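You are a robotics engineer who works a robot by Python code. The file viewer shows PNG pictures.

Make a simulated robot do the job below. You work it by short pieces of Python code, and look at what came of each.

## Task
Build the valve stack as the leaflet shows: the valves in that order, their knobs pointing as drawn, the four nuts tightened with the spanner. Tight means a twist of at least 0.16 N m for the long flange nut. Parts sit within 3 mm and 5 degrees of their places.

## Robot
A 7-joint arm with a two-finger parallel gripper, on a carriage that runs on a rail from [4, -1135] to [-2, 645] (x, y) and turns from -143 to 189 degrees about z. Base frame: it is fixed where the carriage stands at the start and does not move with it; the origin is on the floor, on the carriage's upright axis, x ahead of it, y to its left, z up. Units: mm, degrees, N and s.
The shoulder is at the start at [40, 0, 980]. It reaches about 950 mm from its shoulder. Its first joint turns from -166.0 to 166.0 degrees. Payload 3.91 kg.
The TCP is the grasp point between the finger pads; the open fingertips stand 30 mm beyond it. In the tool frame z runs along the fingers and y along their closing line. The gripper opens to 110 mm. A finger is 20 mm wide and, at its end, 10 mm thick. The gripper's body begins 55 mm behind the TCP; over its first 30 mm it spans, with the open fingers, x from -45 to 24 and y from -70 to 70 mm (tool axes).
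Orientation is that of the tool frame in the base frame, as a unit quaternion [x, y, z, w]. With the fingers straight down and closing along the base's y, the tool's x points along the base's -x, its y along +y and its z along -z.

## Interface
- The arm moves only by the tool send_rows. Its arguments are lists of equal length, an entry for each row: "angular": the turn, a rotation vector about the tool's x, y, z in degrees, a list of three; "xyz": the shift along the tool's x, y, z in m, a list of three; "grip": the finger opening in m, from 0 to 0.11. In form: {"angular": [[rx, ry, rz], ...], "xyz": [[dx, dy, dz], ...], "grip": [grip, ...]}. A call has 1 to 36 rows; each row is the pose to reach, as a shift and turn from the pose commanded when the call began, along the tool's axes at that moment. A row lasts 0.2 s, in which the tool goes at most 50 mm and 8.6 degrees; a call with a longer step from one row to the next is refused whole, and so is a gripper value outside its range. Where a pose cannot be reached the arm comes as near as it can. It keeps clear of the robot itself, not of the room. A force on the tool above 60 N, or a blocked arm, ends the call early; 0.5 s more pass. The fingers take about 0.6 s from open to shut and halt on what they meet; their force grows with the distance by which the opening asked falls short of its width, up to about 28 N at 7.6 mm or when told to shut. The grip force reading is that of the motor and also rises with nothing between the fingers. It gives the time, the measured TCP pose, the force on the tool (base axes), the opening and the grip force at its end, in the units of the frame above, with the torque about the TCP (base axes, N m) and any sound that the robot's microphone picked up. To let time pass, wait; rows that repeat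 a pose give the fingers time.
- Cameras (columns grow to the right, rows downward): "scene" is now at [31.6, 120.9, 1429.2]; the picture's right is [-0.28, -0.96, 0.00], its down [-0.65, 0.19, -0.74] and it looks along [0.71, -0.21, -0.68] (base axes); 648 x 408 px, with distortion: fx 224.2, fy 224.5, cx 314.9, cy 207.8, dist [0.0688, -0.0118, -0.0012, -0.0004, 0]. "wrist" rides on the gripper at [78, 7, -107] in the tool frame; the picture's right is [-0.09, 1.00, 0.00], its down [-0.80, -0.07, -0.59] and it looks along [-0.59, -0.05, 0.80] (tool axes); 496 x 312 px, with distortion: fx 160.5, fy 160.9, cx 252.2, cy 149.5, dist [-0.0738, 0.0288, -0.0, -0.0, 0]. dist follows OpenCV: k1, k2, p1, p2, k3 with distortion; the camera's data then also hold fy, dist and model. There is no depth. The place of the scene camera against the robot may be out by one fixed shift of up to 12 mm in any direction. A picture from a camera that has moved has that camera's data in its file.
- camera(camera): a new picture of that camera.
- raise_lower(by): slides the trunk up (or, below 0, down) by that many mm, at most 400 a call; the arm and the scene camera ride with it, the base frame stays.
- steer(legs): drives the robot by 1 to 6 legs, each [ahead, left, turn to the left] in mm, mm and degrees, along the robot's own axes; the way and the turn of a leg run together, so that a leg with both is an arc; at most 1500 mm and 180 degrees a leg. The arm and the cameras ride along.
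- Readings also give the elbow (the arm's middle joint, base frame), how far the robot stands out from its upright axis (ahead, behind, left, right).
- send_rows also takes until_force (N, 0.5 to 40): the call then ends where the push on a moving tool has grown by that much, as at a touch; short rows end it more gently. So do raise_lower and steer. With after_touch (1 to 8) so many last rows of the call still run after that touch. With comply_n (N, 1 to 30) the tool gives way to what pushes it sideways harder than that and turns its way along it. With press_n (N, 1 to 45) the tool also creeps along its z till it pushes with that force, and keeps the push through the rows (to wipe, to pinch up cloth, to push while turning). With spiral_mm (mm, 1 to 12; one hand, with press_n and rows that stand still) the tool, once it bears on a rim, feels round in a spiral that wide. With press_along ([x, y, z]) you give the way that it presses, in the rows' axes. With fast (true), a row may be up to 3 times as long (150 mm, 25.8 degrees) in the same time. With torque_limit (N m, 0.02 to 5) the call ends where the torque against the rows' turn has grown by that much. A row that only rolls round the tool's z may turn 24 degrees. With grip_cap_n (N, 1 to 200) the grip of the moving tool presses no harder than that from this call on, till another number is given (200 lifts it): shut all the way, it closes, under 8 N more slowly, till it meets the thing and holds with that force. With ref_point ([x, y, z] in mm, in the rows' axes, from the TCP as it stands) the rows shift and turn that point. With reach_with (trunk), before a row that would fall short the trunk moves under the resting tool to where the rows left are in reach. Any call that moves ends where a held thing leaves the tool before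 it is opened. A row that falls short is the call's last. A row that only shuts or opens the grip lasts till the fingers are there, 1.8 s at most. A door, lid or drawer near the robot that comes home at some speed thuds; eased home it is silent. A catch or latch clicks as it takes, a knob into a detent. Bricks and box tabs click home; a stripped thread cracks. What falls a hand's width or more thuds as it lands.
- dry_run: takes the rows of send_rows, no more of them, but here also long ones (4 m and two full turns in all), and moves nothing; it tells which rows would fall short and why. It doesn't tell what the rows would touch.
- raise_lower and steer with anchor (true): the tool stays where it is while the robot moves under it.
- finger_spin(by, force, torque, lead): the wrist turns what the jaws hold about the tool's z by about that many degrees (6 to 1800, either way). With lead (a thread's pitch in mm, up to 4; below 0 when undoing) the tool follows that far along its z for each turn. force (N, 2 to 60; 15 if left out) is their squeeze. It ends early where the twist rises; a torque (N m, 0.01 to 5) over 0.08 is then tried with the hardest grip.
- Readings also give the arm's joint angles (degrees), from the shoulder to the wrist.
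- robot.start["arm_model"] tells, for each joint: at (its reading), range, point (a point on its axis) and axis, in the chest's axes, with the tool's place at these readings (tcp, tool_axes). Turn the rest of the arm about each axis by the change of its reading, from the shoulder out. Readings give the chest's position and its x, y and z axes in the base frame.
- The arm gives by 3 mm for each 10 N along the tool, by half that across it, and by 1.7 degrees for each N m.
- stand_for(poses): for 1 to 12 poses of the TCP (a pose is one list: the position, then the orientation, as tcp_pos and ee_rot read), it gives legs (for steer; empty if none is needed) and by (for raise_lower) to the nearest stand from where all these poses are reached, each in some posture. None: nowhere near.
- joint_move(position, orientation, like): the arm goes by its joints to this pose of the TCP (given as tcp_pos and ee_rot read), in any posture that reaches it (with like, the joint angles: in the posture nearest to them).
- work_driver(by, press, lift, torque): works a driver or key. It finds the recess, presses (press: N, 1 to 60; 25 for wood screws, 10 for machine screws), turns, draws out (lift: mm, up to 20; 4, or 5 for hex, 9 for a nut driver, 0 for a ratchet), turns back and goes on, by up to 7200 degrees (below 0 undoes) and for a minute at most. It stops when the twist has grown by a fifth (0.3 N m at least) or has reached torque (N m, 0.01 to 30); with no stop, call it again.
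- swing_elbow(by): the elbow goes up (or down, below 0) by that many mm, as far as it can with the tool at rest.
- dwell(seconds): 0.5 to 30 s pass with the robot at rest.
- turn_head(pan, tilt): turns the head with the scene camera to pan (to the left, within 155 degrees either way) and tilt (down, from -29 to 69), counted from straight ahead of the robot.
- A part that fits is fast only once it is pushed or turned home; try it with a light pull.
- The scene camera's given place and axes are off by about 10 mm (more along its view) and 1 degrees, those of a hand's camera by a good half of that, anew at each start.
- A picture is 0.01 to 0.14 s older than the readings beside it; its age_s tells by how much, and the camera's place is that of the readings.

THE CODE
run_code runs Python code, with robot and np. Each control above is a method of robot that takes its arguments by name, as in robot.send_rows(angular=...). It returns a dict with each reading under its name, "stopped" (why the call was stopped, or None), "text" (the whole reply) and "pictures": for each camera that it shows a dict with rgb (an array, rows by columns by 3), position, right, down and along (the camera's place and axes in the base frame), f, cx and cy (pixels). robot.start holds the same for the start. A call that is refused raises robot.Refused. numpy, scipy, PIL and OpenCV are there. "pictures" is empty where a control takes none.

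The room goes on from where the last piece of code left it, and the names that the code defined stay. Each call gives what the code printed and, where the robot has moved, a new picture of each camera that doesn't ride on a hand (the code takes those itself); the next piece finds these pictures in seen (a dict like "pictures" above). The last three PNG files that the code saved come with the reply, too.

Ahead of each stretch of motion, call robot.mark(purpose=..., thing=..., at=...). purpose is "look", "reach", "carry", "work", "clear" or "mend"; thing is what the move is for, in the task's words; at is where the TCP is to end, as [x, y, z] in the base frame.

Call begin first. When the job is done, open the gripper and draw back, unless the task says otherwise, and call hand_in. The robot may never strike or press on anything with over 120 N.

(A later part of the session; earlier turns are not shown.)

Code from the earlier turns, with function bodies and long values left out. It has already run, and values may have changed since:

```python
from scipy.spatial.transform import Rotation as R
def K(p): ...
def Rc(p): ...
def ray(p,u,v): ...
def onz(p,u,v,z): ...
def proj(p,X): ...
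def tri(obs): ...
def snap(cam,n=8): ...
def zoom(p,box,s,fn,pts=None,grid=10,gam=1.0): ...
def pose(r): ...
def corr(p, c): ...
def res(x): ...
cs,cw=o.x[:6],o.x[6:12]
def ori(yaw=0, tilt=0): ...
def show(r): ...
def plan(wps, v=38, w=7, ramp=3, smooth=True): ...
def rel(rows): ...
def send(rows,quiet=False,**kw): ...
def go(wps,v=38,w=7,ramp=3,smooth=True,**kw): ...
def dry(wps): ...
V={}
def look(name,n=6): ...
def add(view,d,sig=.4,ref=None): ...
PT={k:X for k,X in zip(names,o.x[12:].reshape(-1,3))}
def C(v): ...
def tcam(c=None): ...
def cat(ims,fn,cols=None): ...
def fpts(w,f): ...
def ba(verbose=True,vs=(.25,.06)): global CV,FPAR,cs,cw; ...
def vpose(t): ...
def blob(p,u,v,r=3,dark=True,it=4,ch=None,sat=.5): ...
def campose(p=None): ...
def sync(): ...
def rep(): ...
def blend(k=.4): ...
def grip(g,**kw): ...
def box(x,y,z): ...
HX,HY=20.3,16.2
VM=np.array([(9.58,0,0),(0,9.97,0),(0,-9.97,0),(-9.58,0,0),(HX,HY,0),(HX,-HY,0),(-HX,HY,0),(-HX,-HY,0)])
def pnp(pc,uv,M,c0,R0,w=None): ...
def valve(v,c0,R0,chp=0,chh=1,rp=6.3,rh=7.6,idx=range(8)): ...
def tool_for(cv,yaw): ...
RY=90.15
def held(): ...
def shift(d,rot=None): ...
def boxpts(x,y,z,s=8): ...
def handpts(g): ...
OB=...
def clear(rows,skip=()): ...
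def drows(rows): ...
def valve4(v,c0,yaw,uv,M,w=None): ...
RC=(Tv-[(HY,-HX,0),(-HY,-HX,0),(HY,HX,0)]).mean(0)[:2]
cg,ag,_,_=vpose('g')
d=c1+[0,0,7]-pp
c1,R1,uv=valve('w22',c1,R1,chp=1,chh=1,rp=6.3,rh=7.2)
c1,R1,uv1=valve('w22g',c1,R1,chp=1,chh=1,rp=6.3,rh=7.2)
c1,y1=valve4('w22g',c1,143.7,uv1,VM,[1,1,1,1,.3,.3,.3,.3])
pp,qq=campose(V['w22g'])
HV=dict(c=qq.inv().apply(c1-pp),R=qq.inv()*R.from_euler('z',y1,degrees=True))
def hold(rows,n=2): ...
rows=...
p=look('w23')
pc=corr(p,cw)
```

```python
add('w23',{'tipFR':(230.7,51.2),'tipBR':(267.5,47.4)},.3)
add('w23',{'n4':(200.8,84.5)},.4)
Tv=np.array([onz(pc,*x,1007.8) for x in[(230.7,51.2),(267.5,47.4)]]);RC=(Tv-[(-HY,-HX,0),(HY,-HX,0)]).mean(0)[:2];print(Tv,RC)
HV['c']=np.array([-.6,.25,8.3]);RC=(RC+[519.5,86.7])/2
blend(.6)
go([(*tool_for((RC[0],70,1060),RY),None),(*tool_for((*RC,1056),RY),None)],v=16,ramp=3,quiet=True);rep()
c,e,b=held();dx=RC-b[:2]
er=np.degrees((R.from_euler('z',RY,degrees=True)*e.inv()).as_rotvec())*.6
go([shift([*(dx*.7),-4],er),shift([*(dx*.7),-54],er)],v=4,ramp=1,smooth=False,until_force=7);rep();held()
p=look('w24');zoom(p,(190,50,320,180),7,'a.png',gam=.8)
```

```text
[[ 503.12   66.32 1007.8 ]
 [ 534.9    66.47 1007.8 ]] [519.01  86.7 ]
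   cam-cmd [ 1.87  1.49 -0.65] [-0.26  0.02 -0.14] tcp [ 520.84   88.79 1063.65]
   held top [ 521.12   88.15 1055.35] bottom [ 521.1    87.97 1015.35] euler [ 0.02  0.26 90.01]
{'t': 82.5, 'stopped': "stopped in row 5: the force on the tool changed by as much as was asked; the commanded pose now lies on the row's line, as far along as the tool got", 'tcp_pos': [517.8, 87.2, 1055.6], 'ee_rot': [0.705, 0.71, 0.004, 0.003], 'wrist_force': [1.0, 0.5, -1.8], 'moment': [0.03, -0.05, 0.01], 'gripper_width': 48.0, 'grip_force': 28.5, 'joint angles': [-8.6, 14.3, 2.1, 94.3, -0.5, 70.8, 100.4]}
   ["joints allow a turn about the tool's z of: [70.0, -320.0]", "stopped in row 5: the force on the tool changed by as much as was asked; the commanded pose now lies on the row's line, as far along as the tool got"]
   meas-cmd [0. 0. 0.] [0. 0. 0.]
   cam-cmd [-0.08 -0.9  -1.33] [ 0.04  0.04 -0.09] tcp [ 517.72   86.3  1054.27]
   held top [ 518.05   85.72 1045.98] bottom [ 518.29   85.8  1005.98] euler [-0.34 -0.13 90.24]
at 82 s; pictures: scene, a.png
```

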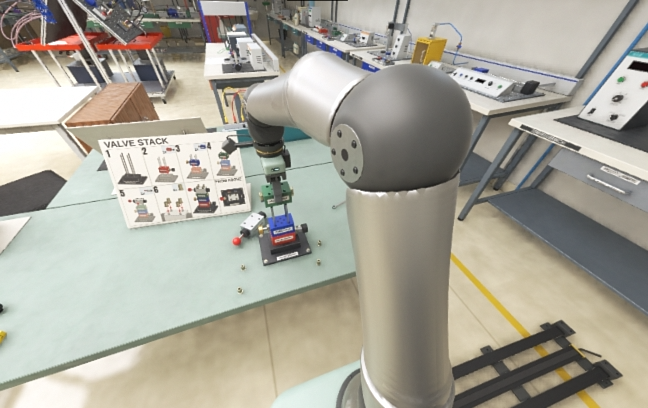

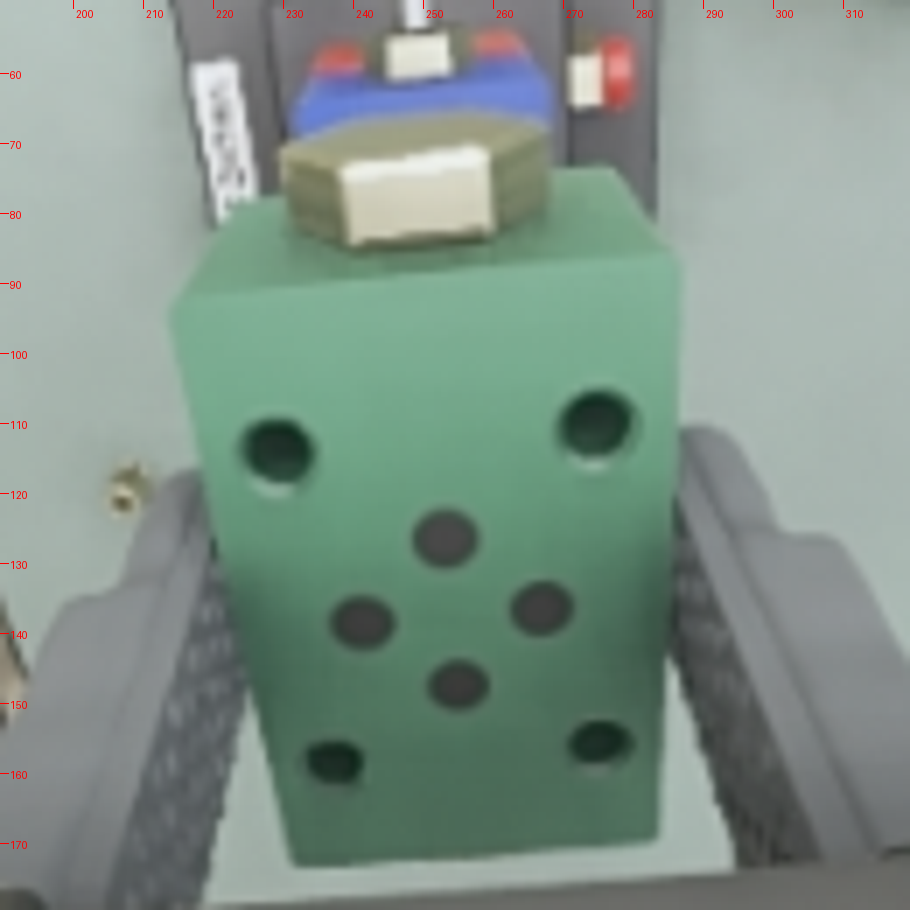

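```python
go([shift([.6,.5,-1.5]),shift([.7,.6,-45])],v=3.5,ramp=1,smooth=False,until_force=10);rep();held()
p=look('w24');zoom(p,(190,50,320,180),7,'a.png',gam=.8)
```

```text
{'t': 85.8, 'stopped': None, 'tcp_pos': [519.7, 85.8, 1012.2], 'ee_rot': [0.706, 0.708, 0.004, 0.001], 'wrist_force': [2.4, 2.6, -2.9], 'moment': [0.05, -0.04, -0.01], 'gripper_width': 48.0, 'grip_force': 28.1, 'joint angles': [-8.6, 16.2, 1.9, 98.7, -0.4, 64.6, 100.3]}
   ["joints allow a turn about the tool's z of: [80.0, -320.0]"]
   meas-cmd [ 1.2 -2.   1.6] [ 0.16  0.16 -0.24]
   cam-cmd [ 1.4  -0.26  1.13] [ 0.17  0.24 -0.19] tcp [ 519.9    87.54 1011.73]
   held top [ 520.2    86.97 1003.43] bottom [520.29  87.15 963.43] euler [-0.13 -0.25 90.14]
at 86 s; pictures: scene, a.png
```

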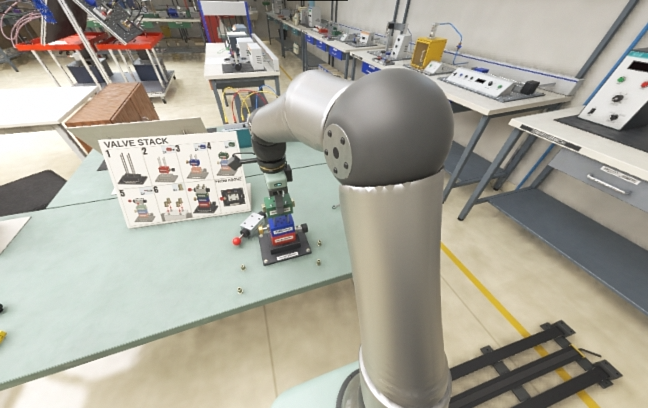

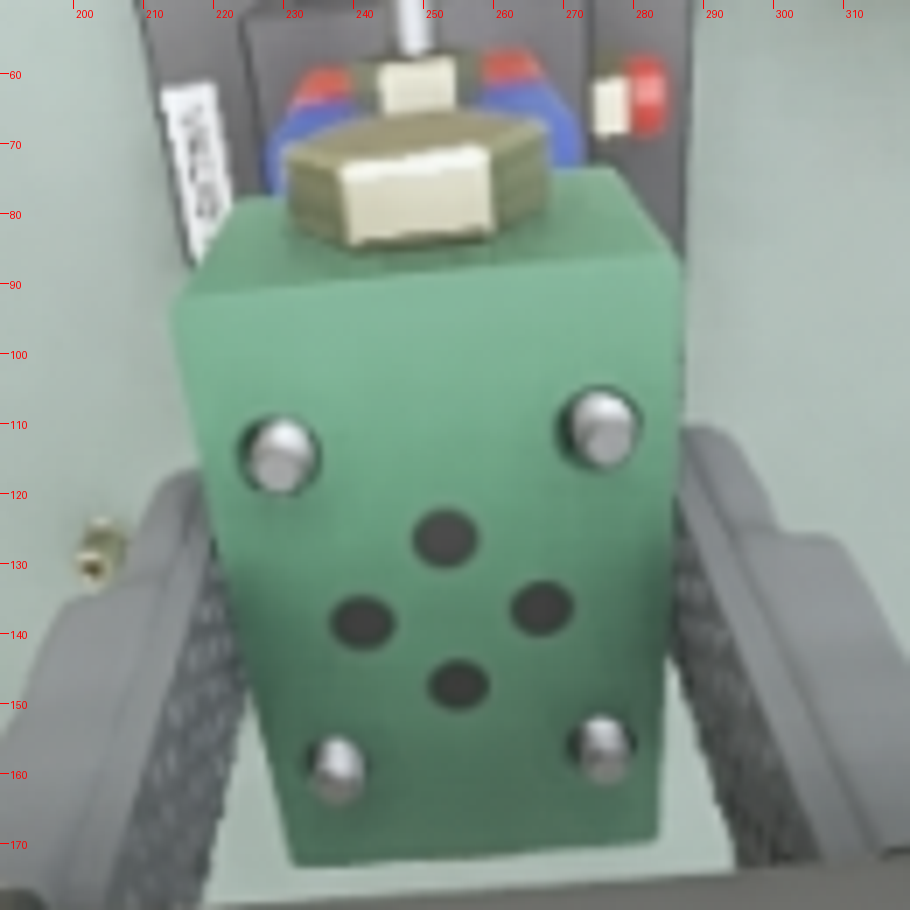

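```python
go([shift([.5,.5,-5]),shift([.5,.5,-46])],v=5,ramp=1,smooth=False,until_force=12);rep();held()
p=look('w25');zoom(p,(130,0,380,190),5,'a.png',gam=.8)
add('w25',{},.3)
Wh=np.array([PT['wh%d'%i] for i in(1,2,3,4)]);cwh=Wh.mean(0);d=Wh[0]+Wh[3]-Wh[1]-Wh[2];aw=np.degrees(np.arctan2(d[1],d[0]));print(cwh,aw,PT['ball']-cwh)
```

```text
{'t': 88.0, 'stopped': None, 'tcp_pos': [518.8, 87.8, 967.5], 'ee_rot': [0.705, 0.709, 0.002, 0.001], 'wrist_force': [2.9, 0.5, 4.6], 'moment': [-0.25, 0.07, 0.03], 'gripper_width': 48.0, 'grip_force': 28.4, 'joint angles': [-8.9, 18.9, 1.7, 102.3, -0.6, 58.5, 100.5]}
   ["joints allow a turn about the tool's z of: [80.0, -320.0]"]
   meas-cmd [-0.2 -0.5  2.9] [-0.    0.32 -0.08]
   cam-cmd [-0.06 -0.6   2.83] [ 0.09  0.32 -0.12] tcp [518.94  87.7  967.43]
   held top [519.23  87.12 959.13] bottom [519.26  87.25 919.13] euler [-0.05 -0.18 90.21]
[628.07 177.27 839.03] 135.58128324700598 [-62.21  60.54 -18.24]
at 88 s; pictures: scene, a.png
```

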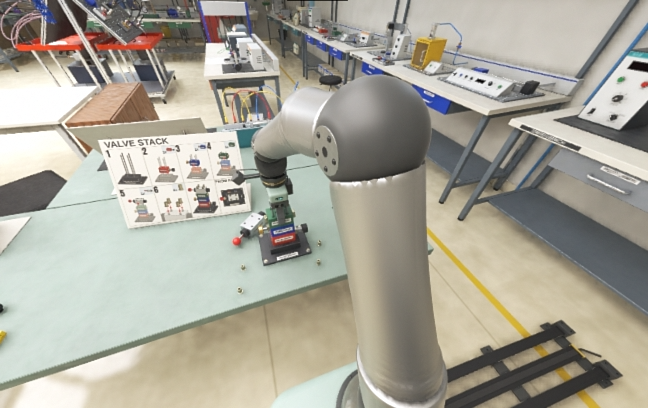

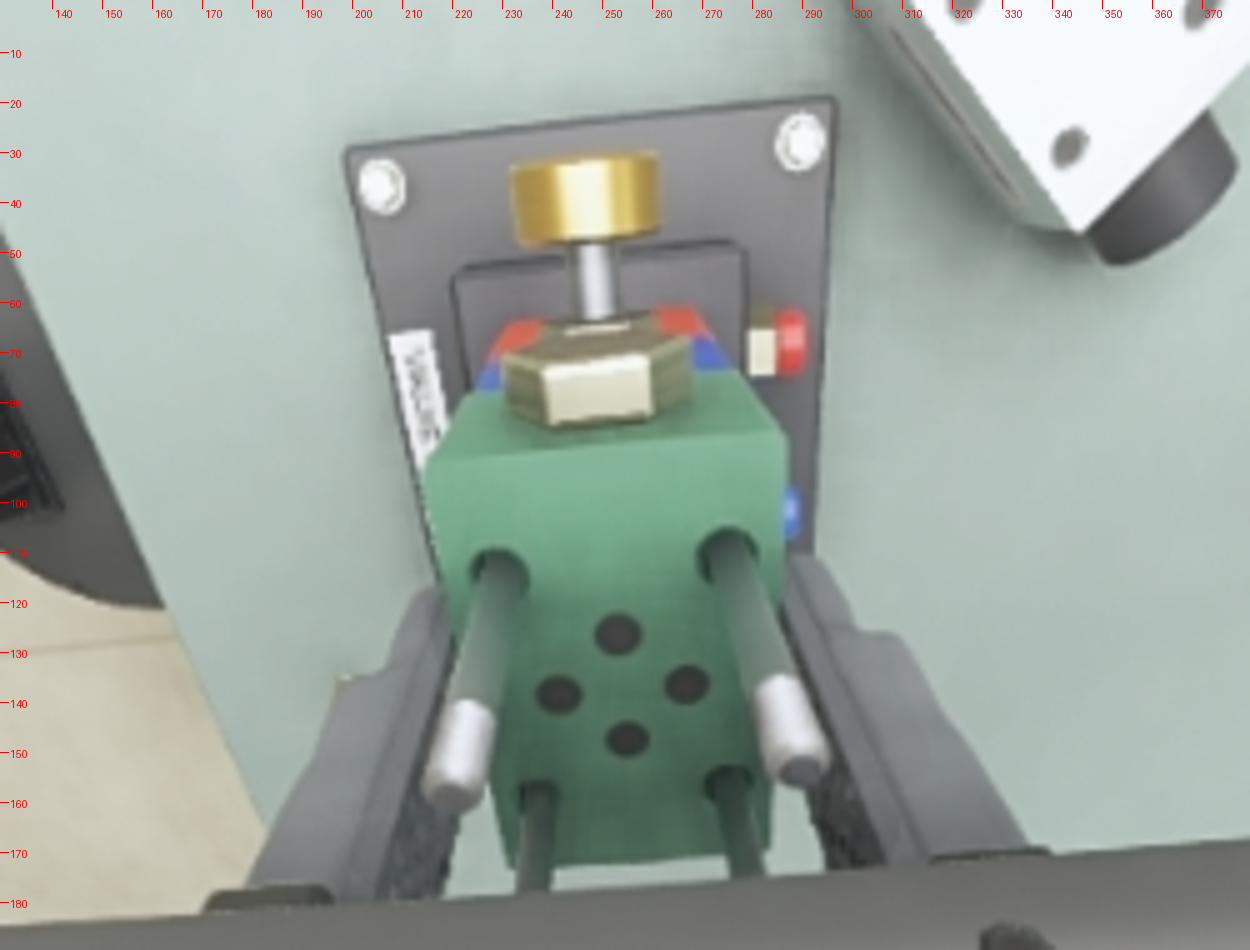

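```python
def clear(rows,skip=(),start=0):
    out={}
    for i,(p,q,g) in enumerate(rows):
        if i<start:continue
        X=p+q.apply(handpts(g))
        for k,b in OB.items():
            if k in skip:continue
            b=np.array(b,float);d=np.linalg.norm(np.maximum(0,np.maximum(b[:,0]-X,X-b[:,1])),axis=1).min()
            if d<out.get(k,(1e9,))[0]:out[k]=(round(float(d)),i)
    print(len(rows),'rows',{k:v for k,v in out.items() if v[0]<60});return min(v[0] for v in out.values())
OB['stack']=((494,544),(45,128),(840,960));OB['kb']=((503,535),(120,162),(883,917));OB['kr']=((503,535),(0,50),(845,876))
OB['leaf']=((715,900),(170,600),(800,830));OB['leaf2']=((745,900),(170,600),(800,900));OB['leaf3']=((790,900),(170,600),(800,1010))
robot.mark(purpose='clear',thing='green valve',at=[519,87,1055])
grip(0.07,quiet=True);blend(.5)
rows=plan([((520,87,1052),ori(-89),.07),((575,125,1066),ori(-70),.07),((624,172,1000),ori(-50),.07),(cwh+[0,0,70],ori(aw-180),.07)],v=34,w=7.5)
assert clear(rows,skip=('white',))>=8
robot.mark(purpose='reach',thing='lever valve',at=(cwh+[0,0,7]).tolist())
send(rows);rep()
p=look('w26');zoom(p,(0,0,496,200),3,'b.png',grid=20)
zoom(p,(190,0,320,170),6,'a.png',proj(corr(p,cw),Wh))
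```

```text
14 rows {'rods': (15, 2), 'stack': (10, 0), 'base': (37, 13), 'kb': (41, 0)}
{'t': 92.3, 'stopped': None, 'tcp_pos': [629.6, 176.5, 904.5], 'ee_rot': [0.378, 0.926, -0.001, -0.002], 'wrist_force': [-0.1, 0.0, 0.4], 'moment': [0.02, 0.0, -0.01], 'gripper_width': 70.1, 'grip_force': 0.1, 'joint angles': [-11.3, 41.3, 8.7, 76.3, -6.5, 63.0, 65.4]}
   ["joints allow a turn about the tool's z of: [140.0, -270.0]"]
   meas-cmd [ 1.53 -0.77 -4.53] [-0.02  0.26  0.01]
   cam-cmd [-0.18 -1.2  -4.64] [-0.07  0.21 -0.12] tcp [627.9  176.08 904.39]
at 92 s; pictures: scene, b.png, a.png
```

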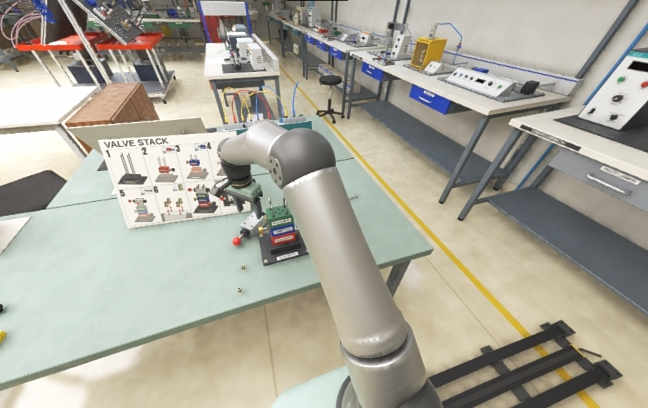

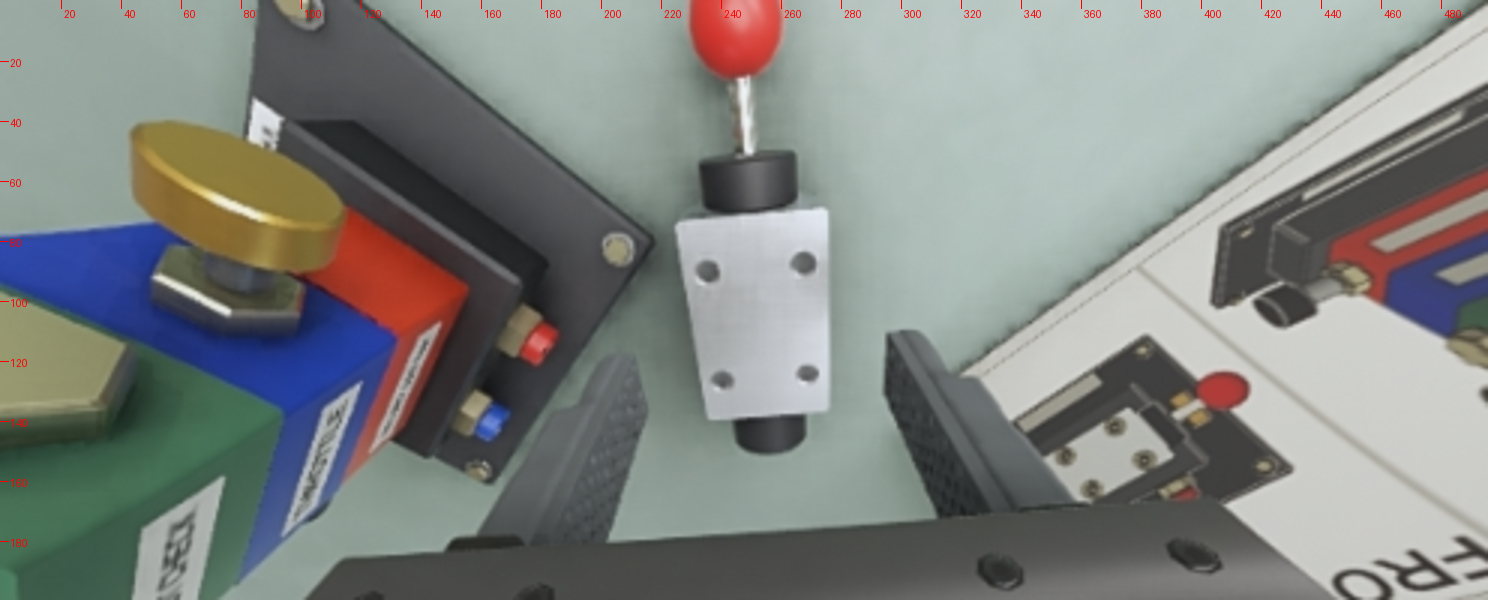

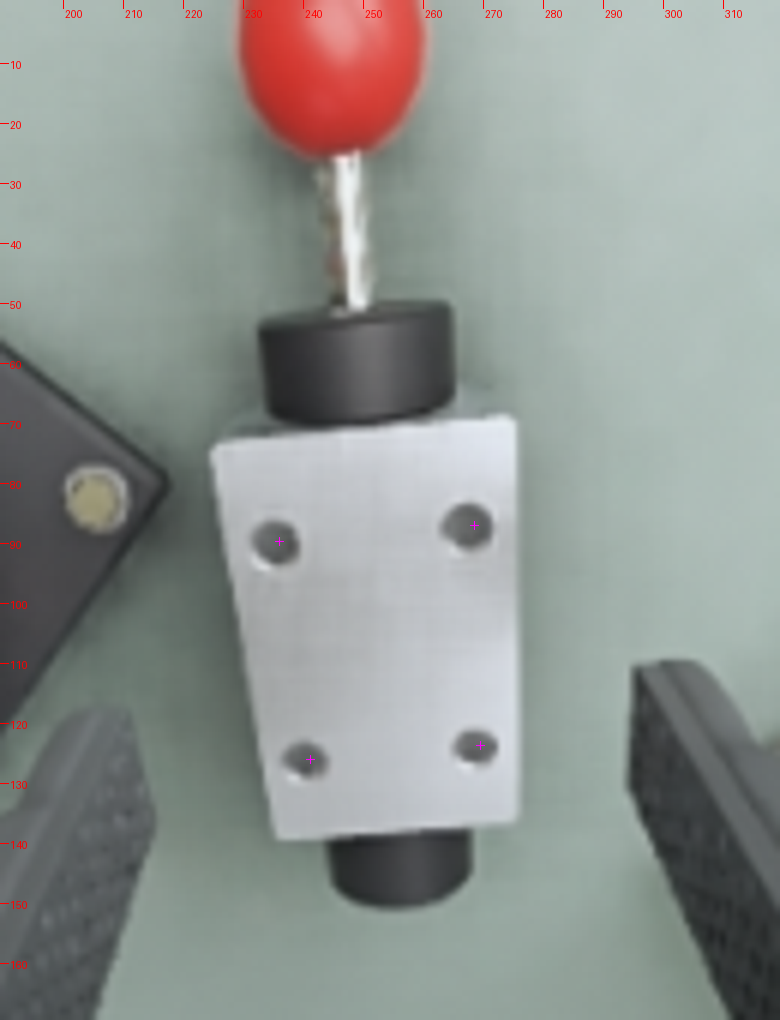

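```python
WM=VM[4:]
uv=np.array([blob(p,*x,r=5) for x in[(235.4,89.8),(267.4,86.9),(240.2,126),(268.8,123.7)]])
c1,y1=valve4('w26',cwh,aw,uv,WM);c1[2]=839
uw=np.array([np.cos(np.radians(y1)),np.sin(np.radians(y1)),0])
blend(.45)
go([(c1+2*uw+[0,0,8],ori(y1-180),.066)],v=14,ramp=4);rep()
p=look('w27');pc=corr(p,cw)
uv=np.array([blob(p,*x,r=7) for x in proj(pc,c1+R.from_euler('z',y1,degrees=True).apply(WM))])
c2,y2=valve4('w27',c1,y1,uv,WM);pp,qq=campose();print(qq.inv().apply(c2-pp))
zoom(p,(190,40,320,190),6,'a.png',uv)
```

```text
w26 [627.85 176.27 838.1  135.29] res [-0.16  0.13  0.21  0.05 -0.04 -0.07 -0.02 -0.13]
{'t': 94.3, 'stopped': None, 'tcp_pos': [627.4, 177.4, 845.4], 'ee_rot': [0.378, 0.926, -0.002, -0.003], 'wrist_force': [-0.2, -0.5, -0.3], 'moment': [0.0, -0.05, 0.01], 'gripper_width': 66.0, 'grip_force': 0.1, 'joint angles': [-11.9, 45.2, 7.9, 79.3, -6.8, 56.3, 65.8]}
   ["joints allow a turn about the tool's z of: [140.0, -270.0]"]
   meas-cmd [ 0.97 -0.28 -1.6 ] [-0.08  0.41  0.3 ]
   cam-cmd [ 1.28 -0.97 -1.66] [-0.17  0.27  0.21] tcp [627.71 176.71 845.34]
w27 [628.97 176.65 839.28 135.44] res [-0.31  0.08  0.27  0.33 -0.15 -0.14  0.19 -0.36]
[-0.94  0.87  6.06]
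at 94 s; pictures: scene, a.png
```

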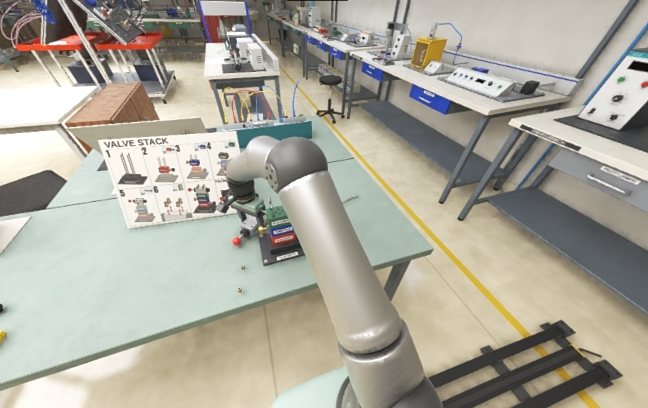

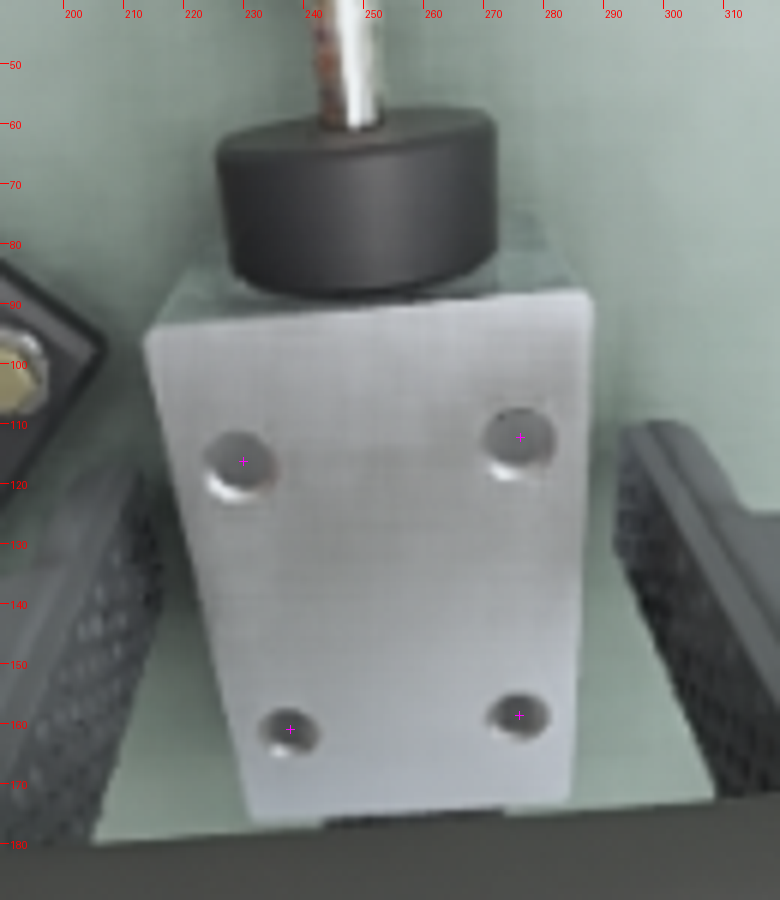

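```python
blend(.3)
grip(0.0);rep();look('w27g')
pp,qq=campose(V['w27g'])
HV=dict(c=np.array([-1.3,.25,6.2]),R=qq.inv()*R.from_euler('z',135.45,degrees=True))
robot.mark(purpose='carry',thing='lever valve',at=tool_for((*RC,999),RY)[0].tolist())
rows=plan([(*tool_for((628,176,900),134),None),(*tool_for((618,140,1025),110),None),(*tool_for((586,88,1062),RY),None)],v=20,w=5,ramp=5)
assert clear(rows,skip=('white',))>=8
send(rows);rep();held()
p=look('w28');pc=corr(p,cw)
zoom(p,(130,20,330,180),7,'a.png',proj(pc,[PT[k+j] for k in('tip',) for j in('FL','FR','BL','BR')]))
cat([zoom(V['w27g'],(205,80,295,185),9,None),zoom(p,(205,80,295,185),9,None)],'b.png')
```

```text
{'t': 95.3, 'stopped': None, 'tcp_pos': [627.4, 177.5, 845.4], 'ee_rot': [0.378, 0.926, -0.001, -0.002], 'wrist_force': [-0.3, -0.1, -0.1], 'moment': [0.06, -0.02, 0.0], 'gripper_width': 47.9, 'grip_force': 27.8, 'joint angles': [-11.8, 45.2, 7.9, 79.3, -6.8, 56.1, 65.8]}
   ['mean force: [-0.28, -0.1, 0.2]', "joints allow a turn about the tool's z of: [140.0, -270.0]"]
   meas-cmd [ 0.58  0.11 -1.1 ] [0.03 0.17 0.24]
   cam-cmd [ 0.83 -0.65 -1.28] [-0.05  0.12  0.15] tcp [627.64 176.74 845.23]
19 rows {'rods': (37, 7), 'stack': (23, 0), 'base': (25, 0), 'table': (19, 0), 'kb': (26, 2), 'leaf2': (52, 0)}
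{'t': 99.6, 'stopped': None, 'tcp_pos': [584.7, 90.0, 1066.6], 'ee_rot': [0.707, 0.708, -0.002, -0.001], 'wrist_force': [-0.8, 0.1, -5.7], 'moment': [-0.02, -0.01, 0.01], 'gripper_width': 48.0, 'grip_force': 27.7, 'joint angles': [-10.1, 24.6, -1.0, 77.3, 0.4, 78.3, 99.0]}
   ["joints allow a turn about the tool's z of: [80.0, -310.0]"]
   meas-cmd [-1.07  0.71 -1.6 ] [-0.15  0.03 -0.11]
   cam-cmd [-1.82  0.84 -0.78] [-0.21  0.1  -0.1 ] tcp [ 583.95   90.14 1067.42]
   held top [ 584.17   88.82 1061.23] bottom [ 584.1    88.68 1021.23] euler [ 0.1   0.21 90.05]
at 100 s; pictures: scene, a.png, b.png
```

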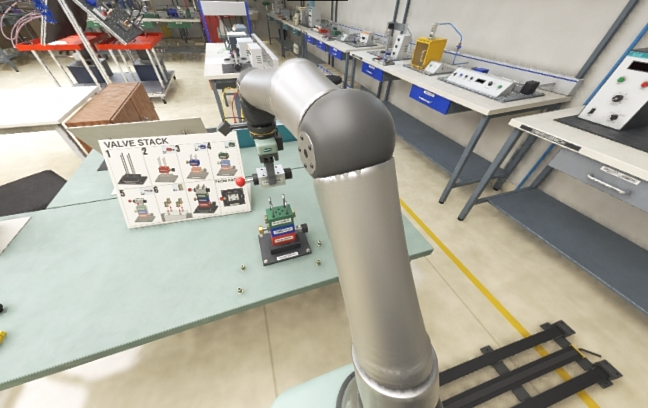

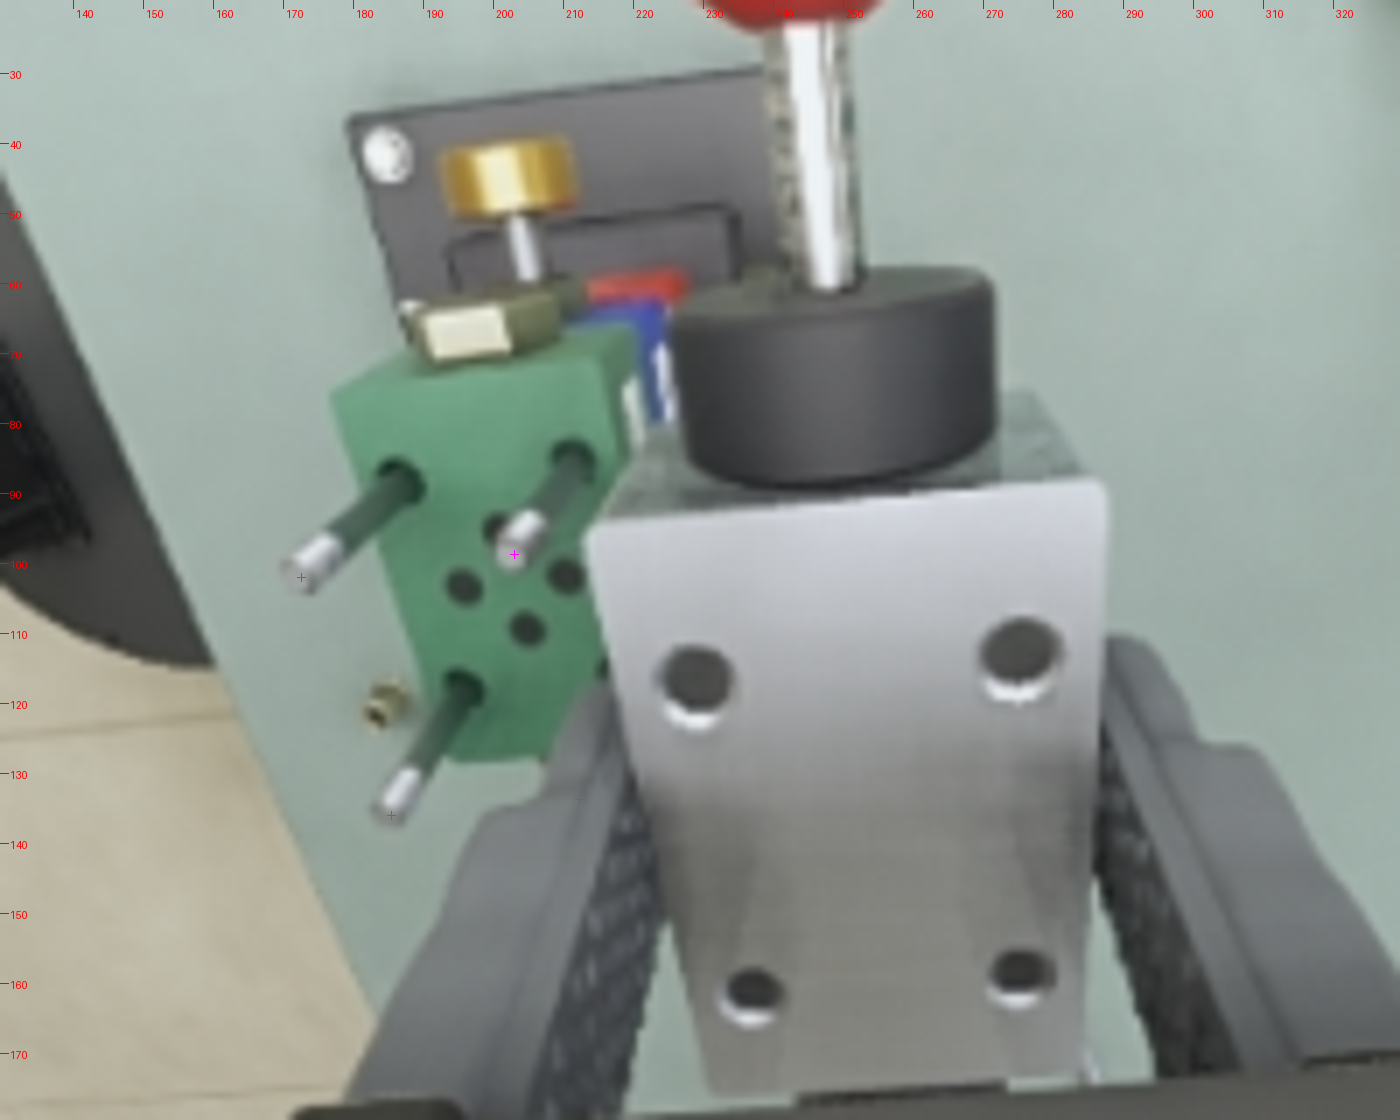

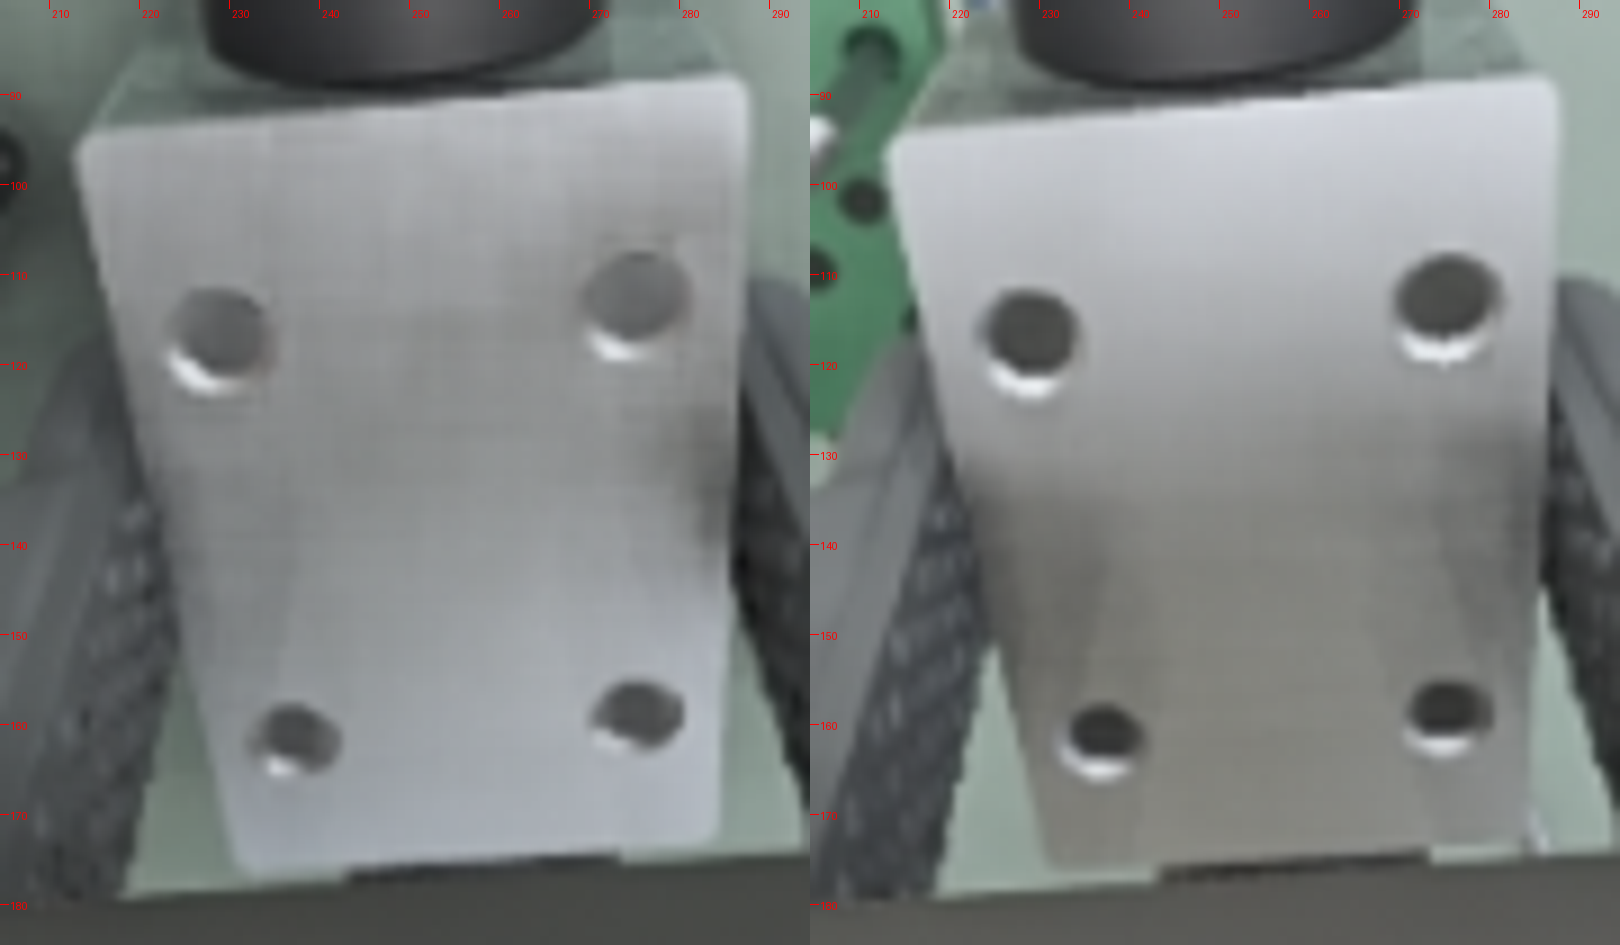

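```python
uv=np.array([(228.8,117.4),(275.2,113.6),(236.7,161.9),(275.3,159.2)])
c2,y2=valve4('w27g',c1,135.4,uv,WM);pp,qq=campose(V['w27g']);print(qq.inv().apply(c2-pp))
HV=dict(c=qq.inv().apply(c2-pp),R=qq.inv()*R.from_euler('z',y2,degrees=True))
add('w28',{'tipFL':(172.4,101.8),'tipBL':(202.7,98.5),'tipFR':(185.2,135.8)},.35)
add('w28',{'n4':(183.2,121.3)},.4)
RC=np.array([519.4,86.8])
blend(.35)
go([(*tool_for((532,RC[1],1060),RY),None),(*tool_for((*RC,1056),RY),None)],v=13,ramp=4,quiet=True);rep()
c,e,b=held();dx=RC-b[:2]
er=np.degrees((R.from_euler('z',RY,degrees=True)*e.inv()).as_rotvec())*.4
go([shift([*(dx*.45),-4],er),shift([*(dx*.45),-50],er)],v=4,ramp=1,smooth=False,until_force=8);rep();held()
p=look('w29');zoom(p,(190,50,320,180),7,'a.png',gam=.8)
```

```text
w27g [628.56 175.82 839.65 135.38] res [-0.15  0.03  0.11  0.09  0.06 -0.1  -0.01 -0.03]
[-1.3   0.01  5.57]
   cam-cmd [0.29 0.28 1.17] [-0.23 -0.   -0.05] tcp [ 519.7    88.38 1062.74]
   held top [ 519.69   87.06 1057.17] bottom [ 519.69   86.9  1017.17] euler [-0.    0.23 90.1 ]
{'t': 104.9, 'stopped': None, 'tcp_pos': [520.6, 88.2, 1011.5], 'ee_rot': [0.706, 0.709, 0.002, -0.003], 'wrist_force': [0.3, 0.1, -5.7], 'moment': [0.0, 0.0, 0.01], 'gripper_width': 48.0, 'grip_force': 27.7, 'joint angles': [-11.0, 16.6, -1.0, 98.2, 0.7, 65.2, 99.5]}
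   ["joints allow a turn about the tool's z of: [80.0, -320.0]"]
   meas-cmd [ 1.32  0.15 -0.07] [ 0.24 -0.13 -0.04]
   cam-cmd [-0.34 -1.09 -0.08] [ 0.14 -0.1  -0.17] tcp [ 518.94   86.97 1011.49]
   held top [ 518.93   85.69 1005.91] bottom [519.01  85.86 965.92] euler [-0.1  -0.24 90.  ]
at 105 s; pictures: scene, a.png
```

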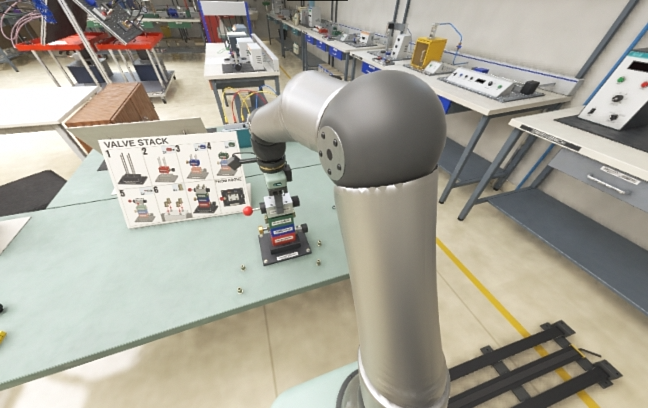

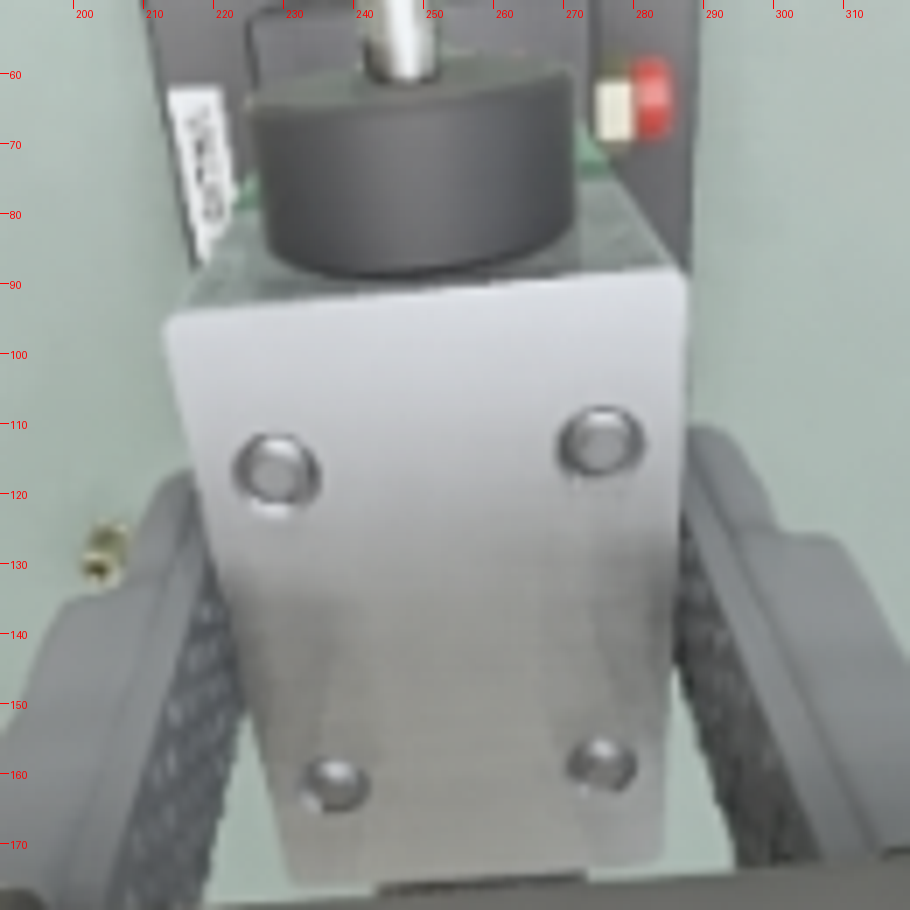

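```python
go([shift([0,0,-9])],v=3,ramp=1,until_force=10);rep();held()
p=look('w30');zoom(p,(190,50,320,180),7,'a.png',gam=.8)
S5=snap('scene',6);zoom(S5,(225,170,335,300),8,'b.png')
ba(['n','tip','ring'],vs=(.6,.12))
```

```text
{'t': 105.9, 'stopped': None, 'tcp_pos': [519.3, 87.4, 1005.1], 'ee_rot': [0.705, 0.709, 0.001, -0.002], 'wrist_force': [1.3, 0.8, 0.3], 'moment': [-0.22, 0.03, 0.06], 'gripper_width': 48.0, 'grip_force': 27.6, 'joint angles': [-11.2, 16.9, -1.0, 98.9, 0.5, 64.2, 99.7]}
   ["joints allow a turn about the tool's z of: [80.0, -320.0]"]
   meas-cmd [ 0.02 -0.65  2.53] [ 0.08 -0.13  0.04]
   cam-cmd [ 1.04 -0.73  1.78] [ 0.02 -0.2  -0.1 ] tcp [ 520.32   87.32 1004.35]
   held top [520.33  86.04 998.78] bottom [520.47  86.12 958.78] euler [-0.2  -0.11 90.07]
cs [-5.63  4.56 -2.13 -0.81  0.83  0.72] cw [-2.77  4.39 15.06  0.09  0.57  0.33] sd [0.21 0.39 0.55 0.09 0.07 0.08] F [ 2.69 -0.08 -0.2 ] cost 447.7 735 cam in tool [ 65.81   3.15 -97.49]
s0 rms 0.26  [('n4', [-0.1, 1.2])]
w0 rms 0.34 [ 0.21  0.04  0.14  0.03 -0.06  0.1 ] []
w1 rms 0.23 [ 0.31  0.11  0.42 -0.01 -0.01 -0.12] []
w10 rms 0.11 [ 0.06  0.55 -0.06  0.05 -0.02  0.01] []
w12 rms 0.05 [-0.56 -0.2  -0.1   0.01 -0.03 -0.03] []
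w13 rms 0.07 [-0.11 -0.25 -0.1   0.06  0.05 -0.08] []
w15 rms 0.09 [ 0.16 -0.25 -0.07  0.05  0.    0.05] []
w18 rms 0.1 [ 0.21 -0.15 -0.11  0.03  0.02  0.01] []
w2 rms 0.2 [-0.45 -0.08 -0.18  0.01 -0.06 -0.06] []
w23 rms 14.63 [ 0.19  0.06 -0.16 -0.15  0.18  0.01] [('n4', [34.7, 9.0])]
w28 rms 11.23 [ 0.13  0.24 -0.12 -0.17  0.15 -0.01] [('n4', [31.0, 6.9])]
w3 rms 0.16 [-0.23 -0.03  0.17  0.01 -0.02  0.01] []
w4 rms 0.43 [-0.04 -0.47 -0.1   0.05 -0.03  0.07] []
w5 rms 0.25 [ 0.23 -0.36 -0.12  0.02 -0.06  0.01] []
w6 rms 0.24 [-0.13 -0.47 -0.05  0.07  0.04  0.07] []
w7 rms 0.16 [ 0.43  1.06  0.12 -0.05  0.01 -0.04] []
n1 [392.11 240.49 817.23] [0.62 0.7  0.74]
n2 [465.16 226.65 817.23] [0.64 0.71 0.74]
n3 [411.33  -2.77 817.23] [0.71 0.8  0.75]
n4 [481.05 -29.19 817.17] [0.81 0.57 0.73]
ring [ 642.64 -145.7   804.15] [1.29 1.4  2.34]
tipBL [ 535.49  106.7  1008.25] [0.29 0.34 0.55]
tipBR [ 535.57   66.29 1008.26] [0.28 0.31 0.56]
tipFL [ 503.57  106.57 1008.14] [0.31 0.36 0.56]
tipFR [ 503.78   66.15 1008.27] [0.29 0.31 0.56]
at 106 s; pictures: scene, a.png, b.png
```

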